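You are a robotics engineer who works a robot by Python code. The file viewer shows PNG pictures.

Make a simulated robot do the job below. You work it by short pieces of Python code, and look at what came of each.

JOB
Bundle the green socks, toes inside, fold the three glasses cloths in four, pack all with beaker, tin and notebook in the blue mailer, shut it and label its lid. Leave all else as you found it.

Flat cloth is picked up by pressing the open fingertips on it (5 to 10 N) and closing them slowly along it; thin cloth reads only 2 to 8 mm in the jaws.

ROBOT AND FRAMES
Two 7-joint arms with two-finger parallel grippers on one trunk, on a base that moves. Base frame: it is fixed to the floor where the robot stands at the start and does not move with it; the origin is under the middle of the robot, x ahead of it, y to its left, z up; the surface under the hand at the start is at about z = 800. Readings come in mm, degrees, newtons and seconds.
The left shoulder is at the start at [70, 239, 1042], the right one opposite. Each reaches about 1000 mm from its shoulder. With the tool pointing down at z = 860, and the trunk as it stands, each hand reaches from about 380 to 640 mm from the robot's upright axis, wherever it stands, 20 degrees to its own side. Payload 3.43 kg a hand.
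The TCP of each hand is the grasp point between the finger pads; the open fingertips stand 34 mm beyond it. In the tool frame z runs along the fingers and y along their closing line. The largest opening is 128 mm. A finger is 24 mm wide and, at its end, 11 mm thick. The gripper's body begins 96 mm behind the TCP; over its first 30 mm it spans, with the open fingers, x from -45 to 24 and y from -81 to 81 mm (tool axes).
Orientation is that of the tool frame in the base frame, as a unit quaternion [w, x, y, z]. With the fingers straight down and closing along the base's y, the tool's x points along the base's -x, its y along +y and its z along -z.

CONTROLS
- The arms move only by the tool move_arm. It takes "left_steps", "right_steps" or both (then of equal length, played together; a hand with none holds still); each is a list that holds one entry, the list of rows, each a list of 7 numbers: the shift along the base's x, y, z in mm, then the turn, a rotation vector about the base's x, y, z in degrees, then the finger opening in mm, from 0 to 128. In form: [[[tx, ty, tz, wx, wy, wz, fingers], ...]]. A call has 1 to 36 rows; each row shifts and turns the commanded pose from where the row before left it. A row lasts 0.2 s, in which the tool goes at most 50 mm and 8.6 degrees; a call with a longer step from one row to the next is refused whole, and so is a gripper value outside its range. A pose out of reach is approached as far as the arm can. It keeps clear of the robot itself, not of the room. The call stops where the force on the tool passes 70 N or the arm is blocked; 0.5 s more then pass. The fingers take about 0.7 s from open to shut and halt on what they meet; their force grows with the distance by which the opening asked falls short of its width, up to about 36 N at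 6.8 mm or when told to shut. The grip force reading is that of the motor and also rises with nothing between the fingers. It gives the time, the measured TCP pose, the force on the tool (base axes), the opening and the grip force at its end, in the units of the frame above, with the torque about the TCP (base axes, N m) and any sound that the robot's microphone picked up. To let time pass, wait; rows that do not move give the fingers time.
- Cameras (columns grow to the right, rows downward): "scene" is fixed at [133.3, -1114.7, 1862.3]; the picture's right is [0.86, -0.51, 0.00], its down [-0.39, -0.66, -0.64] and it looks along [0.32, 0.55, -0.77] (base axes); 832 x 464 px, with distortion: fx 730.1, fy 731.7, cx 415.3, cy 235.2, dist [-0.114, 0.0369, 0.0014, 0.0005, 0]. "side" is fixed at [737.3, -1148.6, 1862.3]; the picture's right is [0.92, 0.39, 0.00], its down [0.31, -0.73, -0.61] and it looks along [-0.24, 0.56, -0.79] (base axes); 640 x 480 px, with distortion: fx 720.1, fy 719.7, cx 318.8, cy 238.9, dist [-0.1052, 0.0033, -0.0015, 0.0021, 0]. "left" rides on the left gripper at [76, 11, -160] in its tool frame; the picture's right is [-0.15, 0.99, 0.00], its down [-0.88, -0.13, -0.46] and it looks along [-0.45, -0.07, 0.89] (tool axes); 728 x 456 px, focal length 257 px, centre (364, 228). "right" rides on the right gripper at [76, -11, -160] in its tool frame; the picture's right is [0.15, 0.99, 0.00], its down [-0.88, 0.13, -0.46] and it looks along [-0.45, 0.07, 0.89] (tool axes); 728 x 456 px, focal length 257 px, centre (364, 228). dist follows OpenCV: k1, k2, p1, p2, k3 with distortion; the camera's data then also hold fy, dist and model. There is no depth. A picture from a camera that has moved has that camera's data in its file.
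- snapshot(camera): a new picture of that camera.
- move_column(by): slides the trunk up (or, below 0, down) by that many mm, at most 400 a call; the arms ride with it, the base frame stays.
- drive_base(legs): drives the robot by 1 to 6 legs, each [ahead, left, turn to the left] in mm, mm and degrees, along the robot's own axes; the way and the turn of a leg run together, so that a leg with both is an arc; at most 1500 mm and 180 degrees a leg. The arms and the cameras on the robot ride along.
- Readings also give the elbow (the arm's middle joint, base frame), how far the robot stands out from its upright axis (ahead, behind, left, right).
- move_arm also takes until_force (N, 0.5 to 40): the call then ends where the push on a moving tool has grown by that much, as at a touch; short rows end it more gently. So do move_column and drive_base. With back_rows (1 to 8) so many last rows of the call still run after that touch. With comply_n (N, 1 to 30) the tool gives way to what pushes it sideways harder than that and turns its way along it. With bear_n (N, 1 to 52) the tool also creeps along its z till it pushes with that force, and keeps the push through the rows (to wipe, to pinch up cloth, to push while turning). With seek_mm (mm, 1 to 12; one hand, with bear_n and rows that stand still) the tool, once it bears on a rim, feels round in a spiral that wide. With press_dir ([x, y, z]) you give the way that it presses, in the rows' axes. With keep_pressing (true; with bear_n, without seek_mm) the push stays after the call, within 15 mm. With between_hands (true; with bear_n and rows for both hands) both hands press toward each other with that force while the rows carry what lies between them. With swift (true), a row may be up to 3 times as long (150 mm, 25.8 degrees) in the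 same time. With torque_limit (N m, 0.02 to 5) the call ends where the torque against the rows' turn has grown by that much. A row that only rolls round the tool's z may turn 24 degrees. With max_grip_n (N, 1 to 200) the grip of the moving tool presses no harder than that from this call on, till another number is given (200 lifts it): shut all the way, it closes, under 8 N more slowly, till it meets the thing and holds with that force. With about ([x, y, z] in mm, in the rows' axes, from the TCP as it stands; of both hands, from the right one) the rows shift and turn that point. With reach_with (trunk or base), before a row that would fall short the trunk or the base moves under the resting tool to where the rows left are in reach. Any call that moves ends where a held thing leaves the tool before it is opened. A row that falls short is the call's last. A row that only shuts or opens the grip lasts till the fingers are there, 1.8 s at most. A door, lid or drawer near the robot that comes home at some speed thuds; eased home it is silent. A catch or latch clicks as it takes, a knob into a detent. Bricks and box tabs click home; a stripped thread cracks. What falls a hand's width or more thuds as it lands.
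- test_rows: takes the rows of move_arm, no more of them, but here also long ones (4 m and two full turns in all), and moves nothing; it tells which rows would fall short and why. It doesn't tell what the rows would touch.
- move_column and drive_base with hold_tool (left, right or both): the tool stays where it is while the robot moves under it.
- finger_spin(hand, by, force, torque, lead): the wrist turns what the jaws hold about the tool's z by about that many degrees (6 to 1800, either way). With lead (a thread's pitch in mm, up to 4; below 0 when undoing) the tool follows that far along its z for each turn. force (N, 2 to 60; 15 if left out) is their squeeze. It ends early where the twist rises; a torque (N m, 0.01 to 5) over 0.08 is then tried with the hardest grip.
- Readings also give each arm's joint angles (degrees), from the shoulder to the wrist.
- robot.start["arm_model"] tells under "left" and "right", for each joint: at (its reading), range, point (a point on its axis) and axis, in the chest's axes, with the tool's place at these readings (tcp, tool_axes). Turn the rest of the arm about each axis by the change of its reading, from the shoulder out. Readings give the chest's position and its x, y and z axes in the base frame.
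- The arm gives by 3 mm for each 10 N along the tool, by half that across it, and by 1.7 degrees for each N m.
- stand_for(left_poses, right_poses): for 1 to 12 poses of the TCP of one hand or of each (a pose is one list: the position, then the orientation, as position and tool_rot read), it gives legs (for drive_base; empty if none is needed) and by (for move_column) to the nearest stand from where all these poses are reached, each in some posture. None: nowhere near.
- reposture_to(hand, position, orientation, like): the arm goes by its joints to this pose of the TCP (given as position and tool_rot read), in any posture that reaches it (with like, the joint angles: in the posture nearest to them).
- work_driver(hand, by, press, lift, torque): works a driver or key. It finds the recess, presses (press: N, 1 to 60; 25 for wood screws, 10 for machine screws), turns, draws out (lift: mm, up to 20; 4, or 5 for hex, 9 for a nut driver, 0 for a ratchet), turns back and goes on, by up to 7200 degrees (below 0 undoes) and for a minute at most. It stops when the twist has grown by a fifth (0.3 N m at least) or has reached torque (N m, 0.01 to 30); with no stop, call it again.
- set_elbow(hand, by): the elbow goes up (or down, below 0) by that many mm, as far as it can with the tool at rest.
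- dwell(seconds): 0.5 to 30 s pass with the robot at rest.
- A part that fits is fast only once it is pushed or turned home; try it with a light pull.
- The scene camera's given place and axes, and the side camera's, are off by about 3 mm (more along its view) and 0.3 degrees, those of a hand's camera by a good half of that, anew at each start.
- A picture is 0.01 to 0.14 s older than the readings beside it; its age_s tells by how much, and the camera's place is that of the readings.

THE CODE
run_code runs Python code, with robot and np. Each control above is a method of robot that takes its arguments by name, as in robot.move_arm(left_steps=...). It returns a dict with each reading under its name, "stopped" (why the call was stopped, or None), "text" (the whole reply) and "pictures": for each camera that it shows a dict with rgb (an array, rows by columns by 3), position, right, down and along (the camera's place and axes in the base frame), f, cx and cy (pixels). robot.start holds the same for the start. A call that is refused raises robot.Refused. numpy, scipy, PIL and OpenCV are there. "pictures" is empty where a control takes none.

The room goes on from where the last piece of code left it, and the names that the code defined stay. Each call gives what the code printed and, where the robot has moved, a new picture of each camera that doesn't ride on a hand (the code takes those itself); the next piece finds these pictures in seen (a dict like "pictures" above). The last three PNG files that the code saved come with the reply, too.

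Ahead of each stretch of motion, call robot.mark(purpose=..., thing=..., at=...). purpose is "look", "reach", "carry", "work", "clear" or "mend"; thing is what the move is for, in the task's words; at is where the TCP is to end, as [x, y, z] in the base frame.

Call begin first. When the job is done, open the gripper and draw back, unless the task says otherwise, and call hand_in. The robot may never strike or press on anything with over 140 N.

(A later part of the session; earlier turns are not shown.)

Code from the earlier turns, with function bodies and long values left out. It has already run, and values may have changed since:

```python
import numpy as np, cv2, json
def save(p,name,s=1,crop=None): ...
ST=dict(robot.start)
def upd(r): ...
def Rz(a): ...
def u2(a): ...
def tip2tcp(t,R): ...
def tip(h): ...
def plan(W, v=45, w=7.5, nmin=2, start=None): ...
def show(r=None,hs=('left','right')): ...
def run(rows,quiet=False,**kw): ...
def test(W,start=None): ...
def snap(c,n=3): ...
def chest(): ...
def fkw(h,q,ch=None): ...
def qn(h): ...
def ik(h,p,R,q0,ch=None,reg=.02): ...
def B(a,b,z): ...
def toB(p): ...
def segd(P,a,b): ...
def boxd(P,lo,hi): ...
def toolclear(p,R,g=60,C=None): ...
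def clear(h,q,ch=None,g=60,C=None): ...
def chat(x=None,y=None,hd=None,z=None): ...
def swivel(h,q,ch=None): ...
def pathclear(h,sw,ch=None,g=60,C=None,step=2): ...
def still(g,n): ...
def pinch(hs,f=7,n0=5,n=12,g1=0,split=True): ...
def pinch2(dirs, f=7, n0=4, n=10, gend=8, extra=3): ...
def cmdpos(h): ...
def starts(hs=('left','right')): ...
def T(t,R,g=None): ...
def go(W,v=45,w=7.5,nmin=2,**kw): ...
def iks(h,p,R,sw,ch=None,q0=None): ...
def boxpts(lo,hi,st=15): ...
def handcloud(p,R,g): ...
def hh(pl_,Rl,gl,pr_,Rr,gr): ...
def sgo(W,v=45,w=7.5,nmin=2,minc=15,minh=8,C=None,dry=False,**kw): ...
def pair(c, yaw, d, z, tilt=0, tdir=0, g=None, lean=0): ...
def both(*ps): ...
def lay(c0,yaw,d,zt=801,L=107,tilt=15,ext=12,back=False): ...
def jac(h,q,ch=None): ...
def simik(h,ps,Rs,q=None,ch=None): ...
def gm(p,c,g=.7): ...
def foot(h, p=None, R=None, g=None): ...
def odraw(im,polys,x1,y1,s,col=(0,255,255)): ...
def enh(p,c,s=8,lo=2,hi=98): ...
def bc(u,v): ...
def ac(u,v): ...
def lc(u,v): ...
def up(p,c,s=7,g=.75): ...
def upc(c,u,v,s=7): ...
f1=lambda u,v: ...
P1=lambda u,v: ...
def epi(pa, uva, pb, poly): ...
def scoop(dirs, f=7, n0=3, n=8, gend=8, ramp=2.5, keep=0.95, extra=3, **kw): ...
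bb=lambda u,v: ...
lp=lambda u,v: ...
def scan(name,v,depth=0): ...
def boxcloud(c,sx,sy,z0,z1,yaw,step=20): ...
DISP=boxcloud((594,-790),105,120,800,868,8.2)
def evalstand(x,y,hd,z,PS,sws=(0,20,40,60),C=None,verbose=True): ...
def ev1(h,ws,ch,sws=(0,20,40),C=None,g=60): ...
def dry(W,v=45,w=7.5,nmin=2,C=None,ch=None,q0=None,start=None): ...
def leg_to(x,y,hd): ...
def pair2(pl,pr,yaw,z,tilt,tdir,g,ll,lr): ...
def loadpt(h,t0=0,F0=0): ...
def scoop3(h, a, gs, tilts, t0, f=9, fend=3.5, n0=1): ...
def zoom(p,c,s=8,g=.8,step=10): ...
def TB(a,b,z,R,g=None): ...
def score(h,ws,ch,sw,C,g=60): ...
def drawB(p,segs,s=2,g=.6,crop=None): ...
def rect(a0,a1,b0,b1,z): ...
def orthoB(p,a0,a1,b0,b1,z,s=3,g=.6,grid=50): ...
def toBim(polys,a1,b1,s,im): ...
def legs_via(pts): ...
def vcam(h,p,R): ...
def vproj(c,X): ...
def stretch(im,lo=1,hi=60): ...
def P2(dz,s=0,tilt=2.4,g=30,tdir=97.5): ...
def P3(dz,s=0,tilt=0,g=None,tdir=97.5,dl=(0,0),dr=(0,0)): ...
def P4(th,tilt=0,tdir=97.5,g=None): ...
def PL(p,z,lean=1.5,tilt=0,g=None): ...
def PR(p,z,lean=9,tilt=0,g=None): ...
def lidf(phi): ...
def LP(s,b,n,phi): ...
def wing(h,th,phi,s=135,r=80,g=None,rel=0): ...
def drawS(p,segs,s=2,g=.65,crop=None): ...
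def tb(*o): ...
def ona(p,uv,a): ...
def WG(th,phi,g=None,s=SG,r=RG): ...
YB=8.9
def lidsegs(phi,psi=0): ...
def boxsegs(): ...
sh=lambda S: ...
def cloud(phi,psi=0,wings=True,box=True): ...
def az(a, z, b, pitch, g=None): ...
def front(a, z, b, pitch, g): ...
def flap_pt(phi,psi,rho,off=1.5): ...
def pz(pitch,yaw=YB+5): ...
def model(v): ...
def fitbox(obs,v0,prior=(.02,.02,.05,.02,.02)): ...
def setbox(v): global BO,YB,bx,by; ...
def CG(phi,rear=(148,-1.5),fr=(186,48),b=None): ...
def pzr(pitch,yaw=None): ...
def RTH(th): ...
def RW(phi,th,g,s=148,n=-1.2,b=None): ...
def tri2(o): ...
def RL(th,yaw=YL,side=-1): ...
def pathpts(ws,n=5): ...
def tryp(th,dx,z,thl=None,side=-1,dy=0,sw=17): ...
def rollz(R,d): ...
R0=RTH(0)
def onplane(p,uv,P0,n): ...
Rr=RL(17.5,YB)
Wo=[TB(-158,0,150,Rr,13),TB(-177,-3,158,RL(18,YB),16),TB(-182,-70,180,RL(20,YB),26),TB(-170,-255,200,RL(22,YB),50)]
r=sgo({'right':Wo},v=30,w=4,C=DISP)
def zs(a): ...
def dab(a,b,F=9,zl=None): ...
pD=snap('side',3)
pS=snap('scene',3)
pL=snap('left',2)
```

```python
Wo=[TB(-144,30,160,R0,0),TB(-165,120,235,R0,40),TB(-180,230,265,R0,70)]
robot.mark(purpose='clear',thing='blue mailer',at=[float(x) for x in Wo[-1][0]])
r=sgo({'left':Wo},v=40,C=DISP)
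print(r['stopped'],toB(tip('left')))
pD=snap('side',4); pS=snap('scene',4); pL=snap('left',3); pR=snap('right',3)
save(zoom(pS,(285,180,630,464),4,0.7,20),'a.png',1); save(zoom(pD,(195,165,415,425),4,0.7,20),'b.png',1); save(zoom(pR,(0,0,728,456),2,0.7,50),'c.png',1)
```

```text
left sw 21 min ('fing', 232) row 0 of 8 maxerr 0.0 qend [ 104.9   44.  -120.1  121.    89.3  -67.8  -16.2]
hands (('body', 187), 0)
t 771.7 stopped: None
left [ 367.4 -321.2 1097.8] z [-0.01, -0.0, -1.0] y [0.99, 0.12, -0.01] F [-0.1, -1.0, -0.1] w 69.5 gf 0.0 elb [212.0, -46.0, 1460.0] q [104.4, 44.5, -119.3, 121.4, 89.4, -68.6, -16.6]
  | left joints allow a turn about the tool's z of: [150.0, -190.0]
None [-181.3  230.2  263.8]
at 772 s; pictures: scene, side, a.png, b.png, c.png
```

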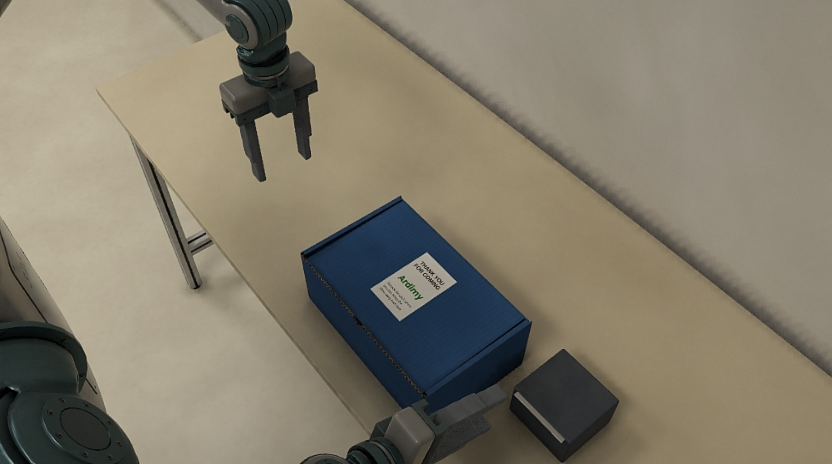

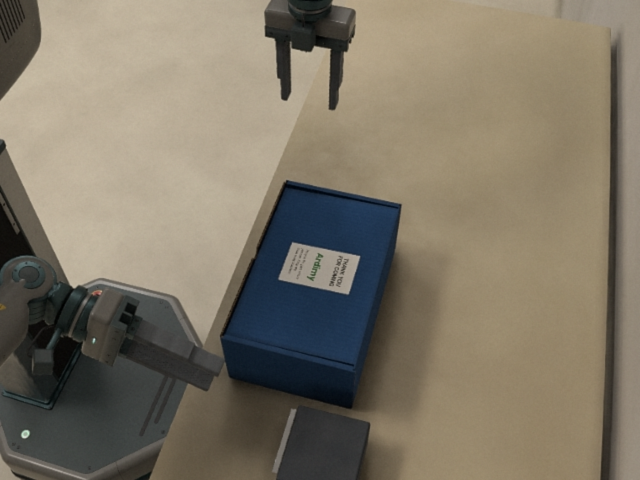

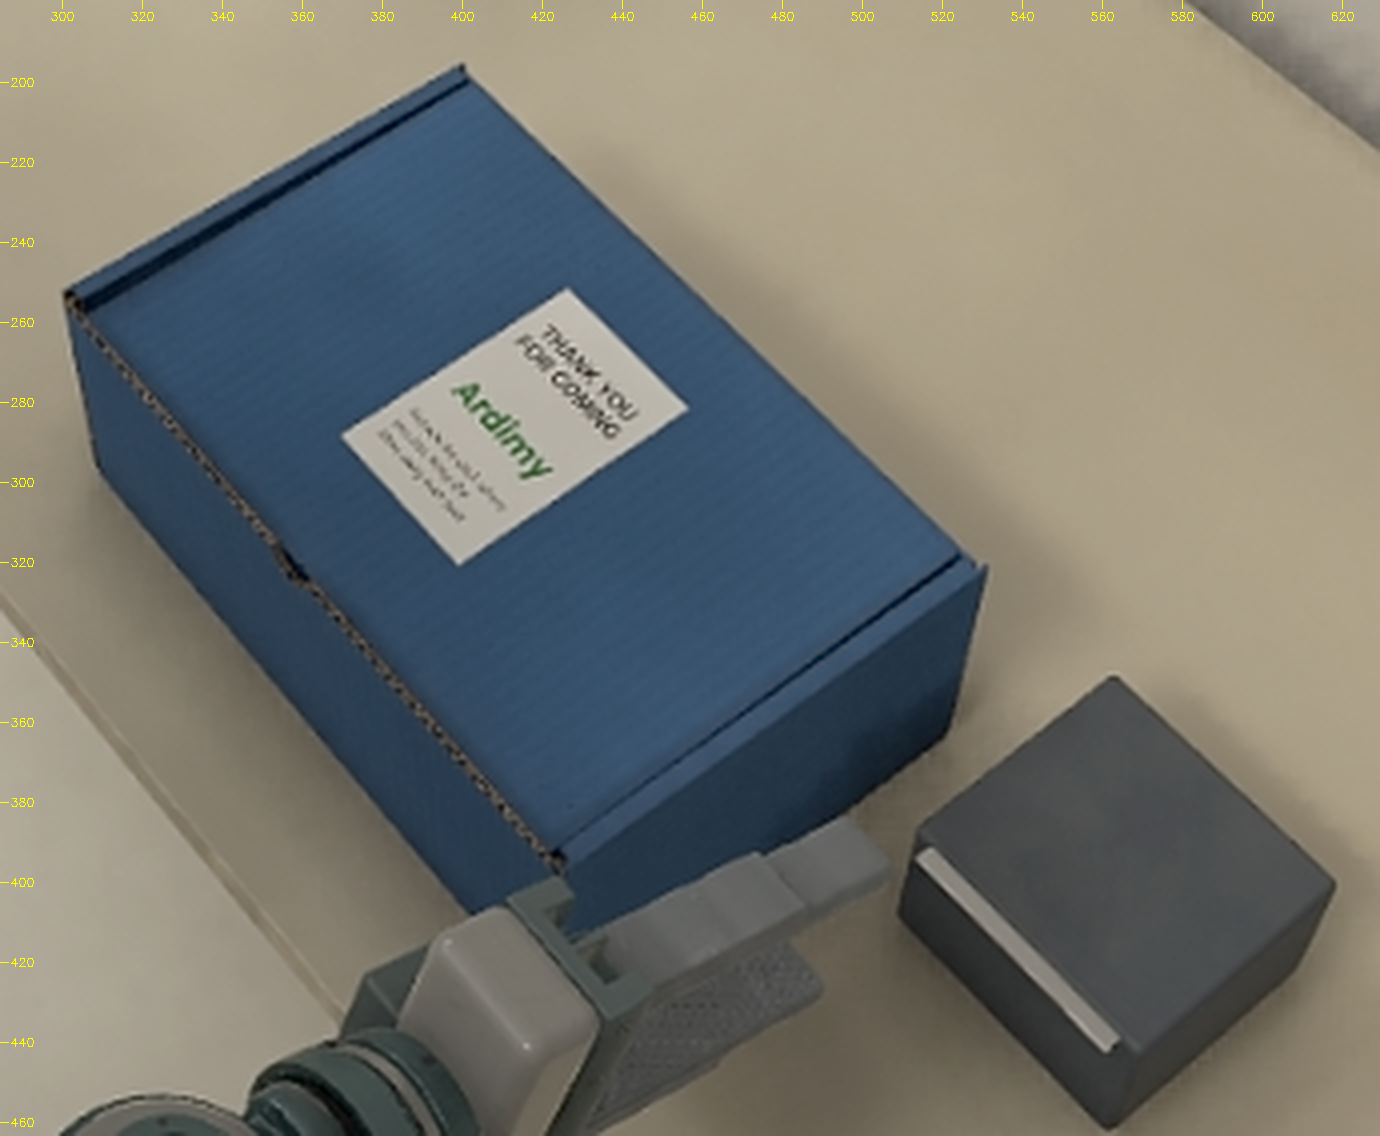

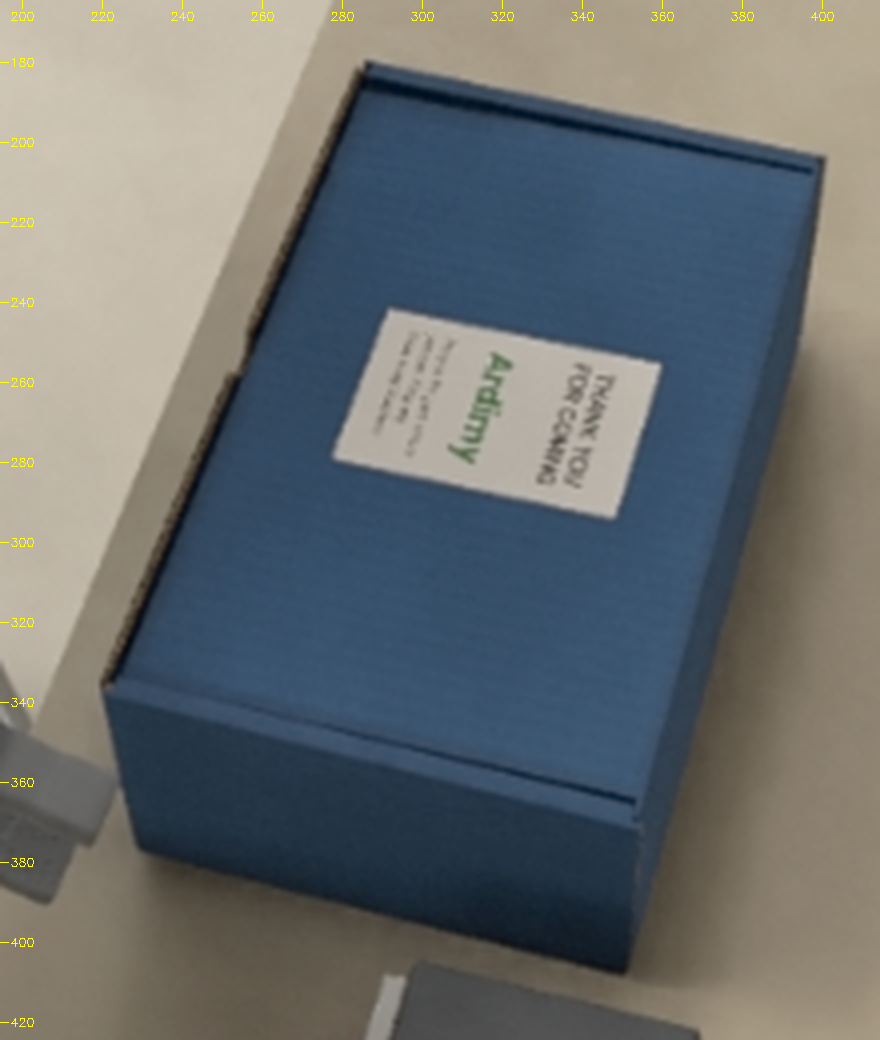

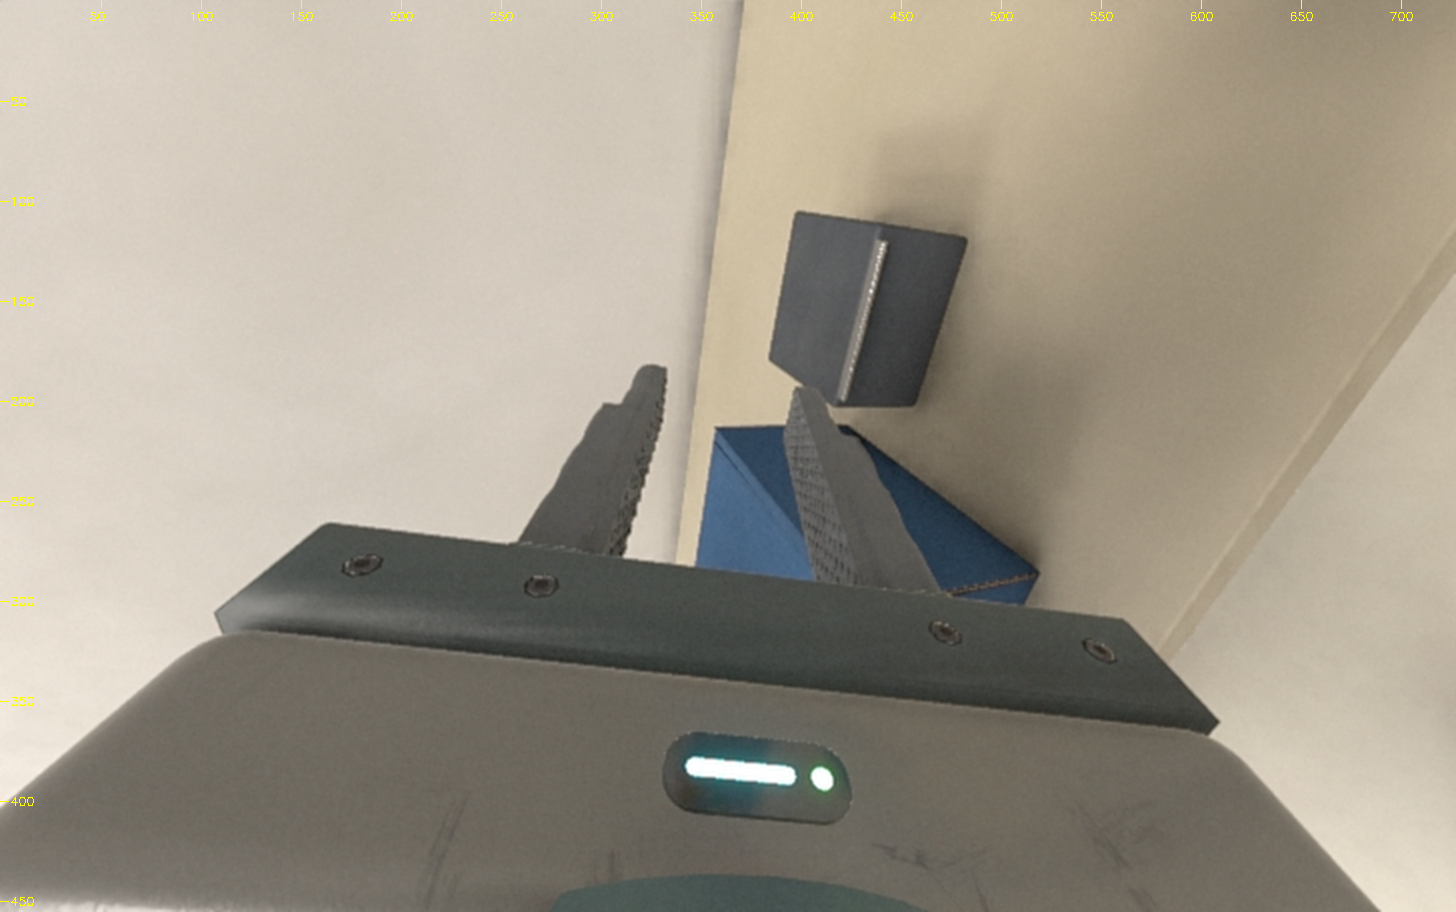

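```python
r=upd(robot.dwell(seconds=4))
pS2=snap('scene',4); pD2=snap('side',4)
d=np.abs(pS2['rgb'].astype(float)-pS['rgb'].astype(float)).mean(2)
print('max change in box region',d[190:440,295:540].max().round(1), (d[190:440,295:540]>20).sum())
s0=robot.start['pictures']
save(np.vstack([s0['scene']['rgb'],pS2['rgb'].astype(np.uint8)]),'a.png',1)
save(np.hstack([s0['side']['rgb'],pD2['rgb'].astype(np.uint8)]),'b.png',1)
pL=snap('left',3); save(zoom(pL,(0,0,728,456),2,0.7,50),'c.png',1)
```

```text
max change in box region 60.7 38
at 776 s; pictures: scene, side, a.png, b.png, c.png
```

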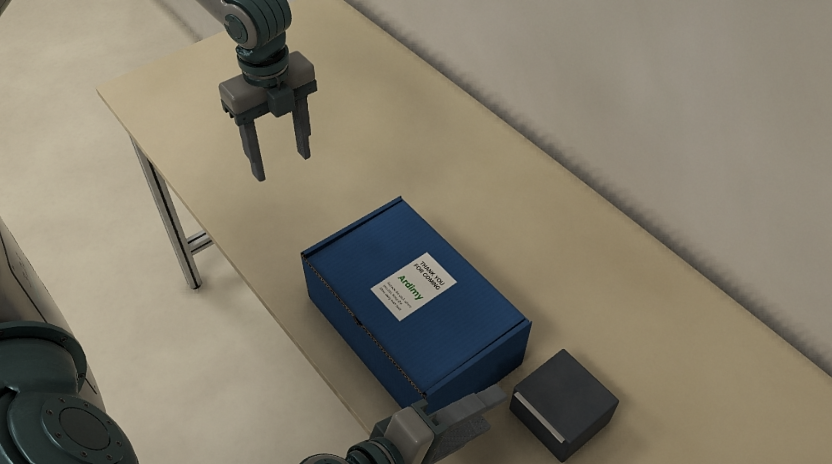

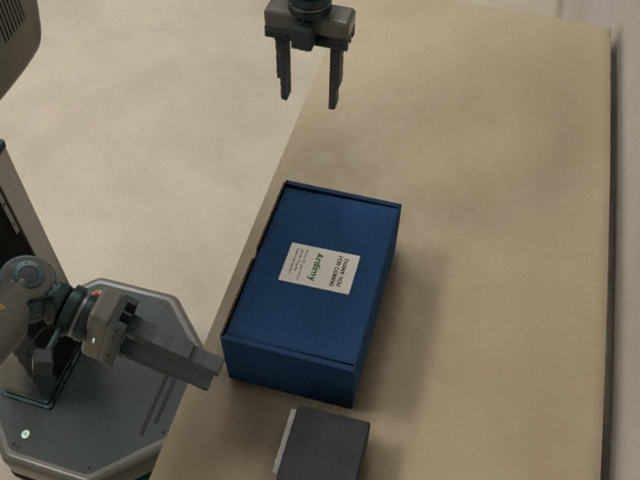

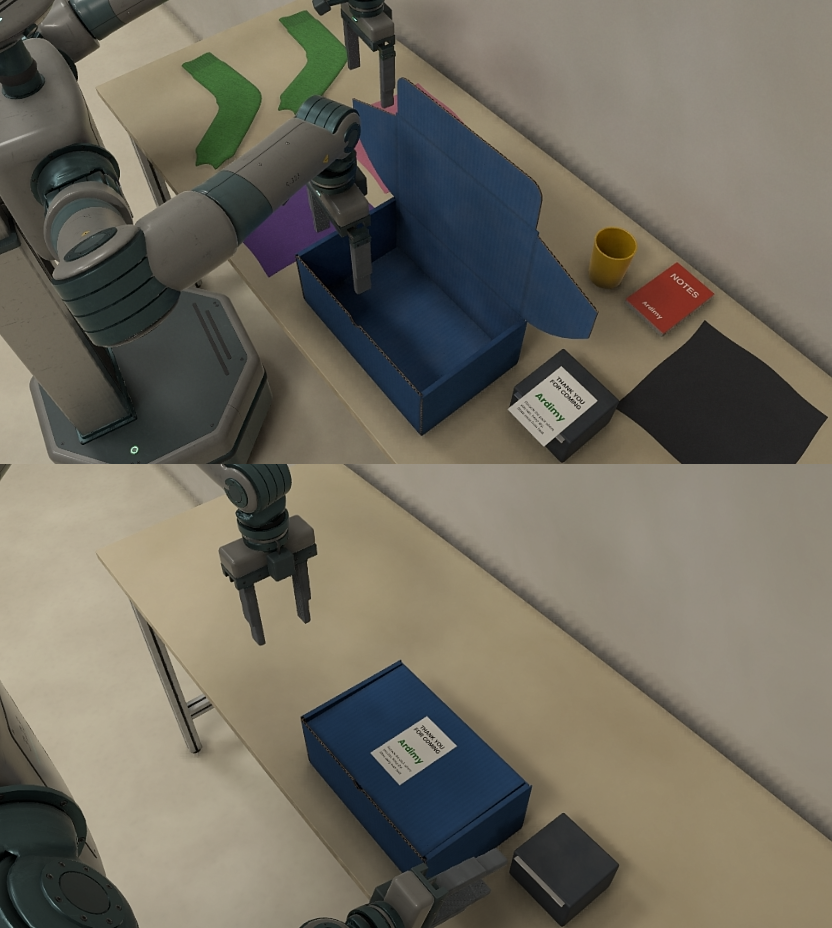

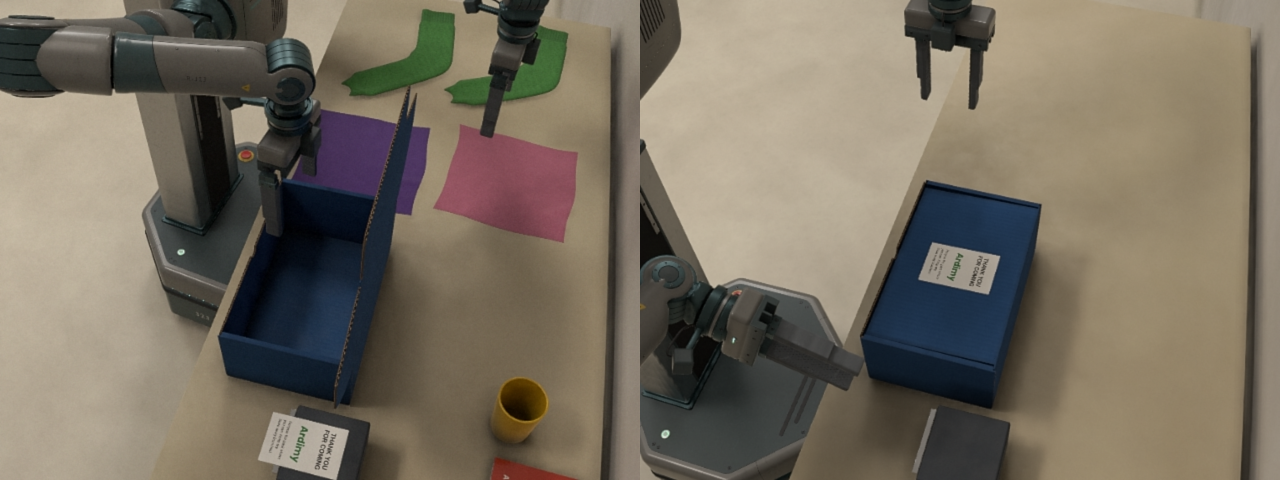

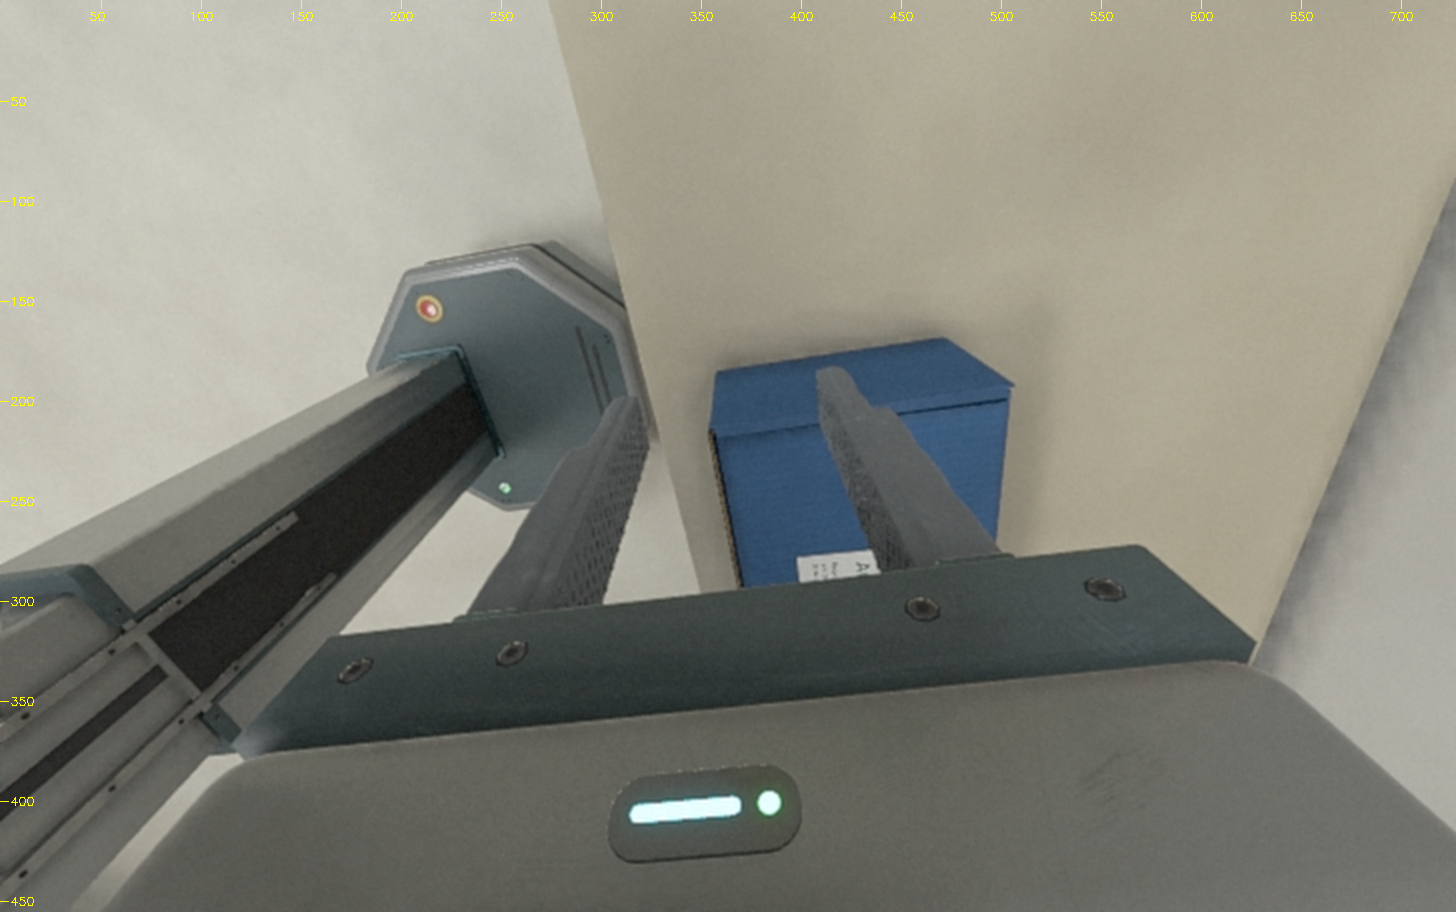

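```python
ys,xs=np.nonzero(d[190:440,295:540]>20); print(sorted(zip((xs+295).tolist(),(ys+190).tolist())))
def cen(p,box):
    x0,y0,x1,y1=box; g=p['rgb'][y0:y1,x0:x1,0].astype(float); w=np.clip((g-50)/80,0,1); Y,X=np.mgrid[y0:y1,x0:x1]
    return round((w*X).sum()/w.sum(),2),round((w*Y).sum()/w.sum(),2),round(w.sum())
print(cen(pS,(367,250,460,324)),cen(pS2,(367,250,460,324)),cen(pD,(274,238,363,297)),cen(pD2,(274,238,363,297)))
print(ST['left_gripper_width'],ST['right_gripper_width'],ST['left_wrist_force'],ST['right_wrist_force'])
save(np.clip(d[180:464,285:630]*6,0,255).astype(np.uint8)[...,None].repeat(3,2),'a.png',3)
```

```text
[(368, 439), (369, 437), (369, 438), (369, 439), (370, 435), (371, 433), (372, 431), (373, 429), (374, 425), (382, 420), (384, 435), (387, 426), (387, 427), (388, 424), (388, 425), (389, 423), (391, 417), (397, 415), (403, 408), (404, 408), (405, 407), (419, 415), (423, 420), (427, 425), (428, 426), (429, 427), (432, 431), (434, 435), (434, 436), (452, 402), (460, 399), (464, 396), (478, 392), (488, 387), (490, 386), (491, 385), (492, 385), (493, 384)]
(np.float64(412.77), np.float64(285.87), 2712) (np.float64(412.77), np.float64(285.88), 2713) (np.float64(319.28), np.float64(267.8), 2706) (np.float64(319.29), np.float64(267.8), 2706)
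69.5 49.1 [0.3, -0.7, 0.4] [-0.7, -0.6, -1.1]
at 776 s; pictures: a.png
```

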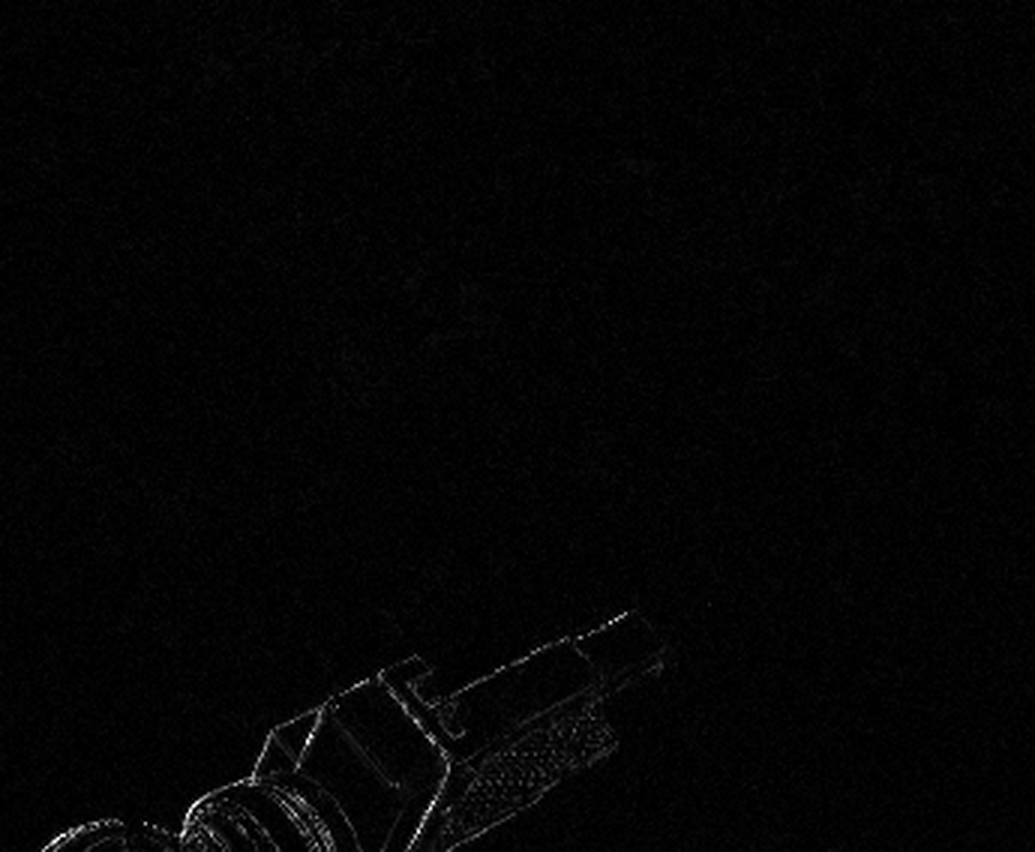

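Request:
hand_in()

```text
Handed in.
```

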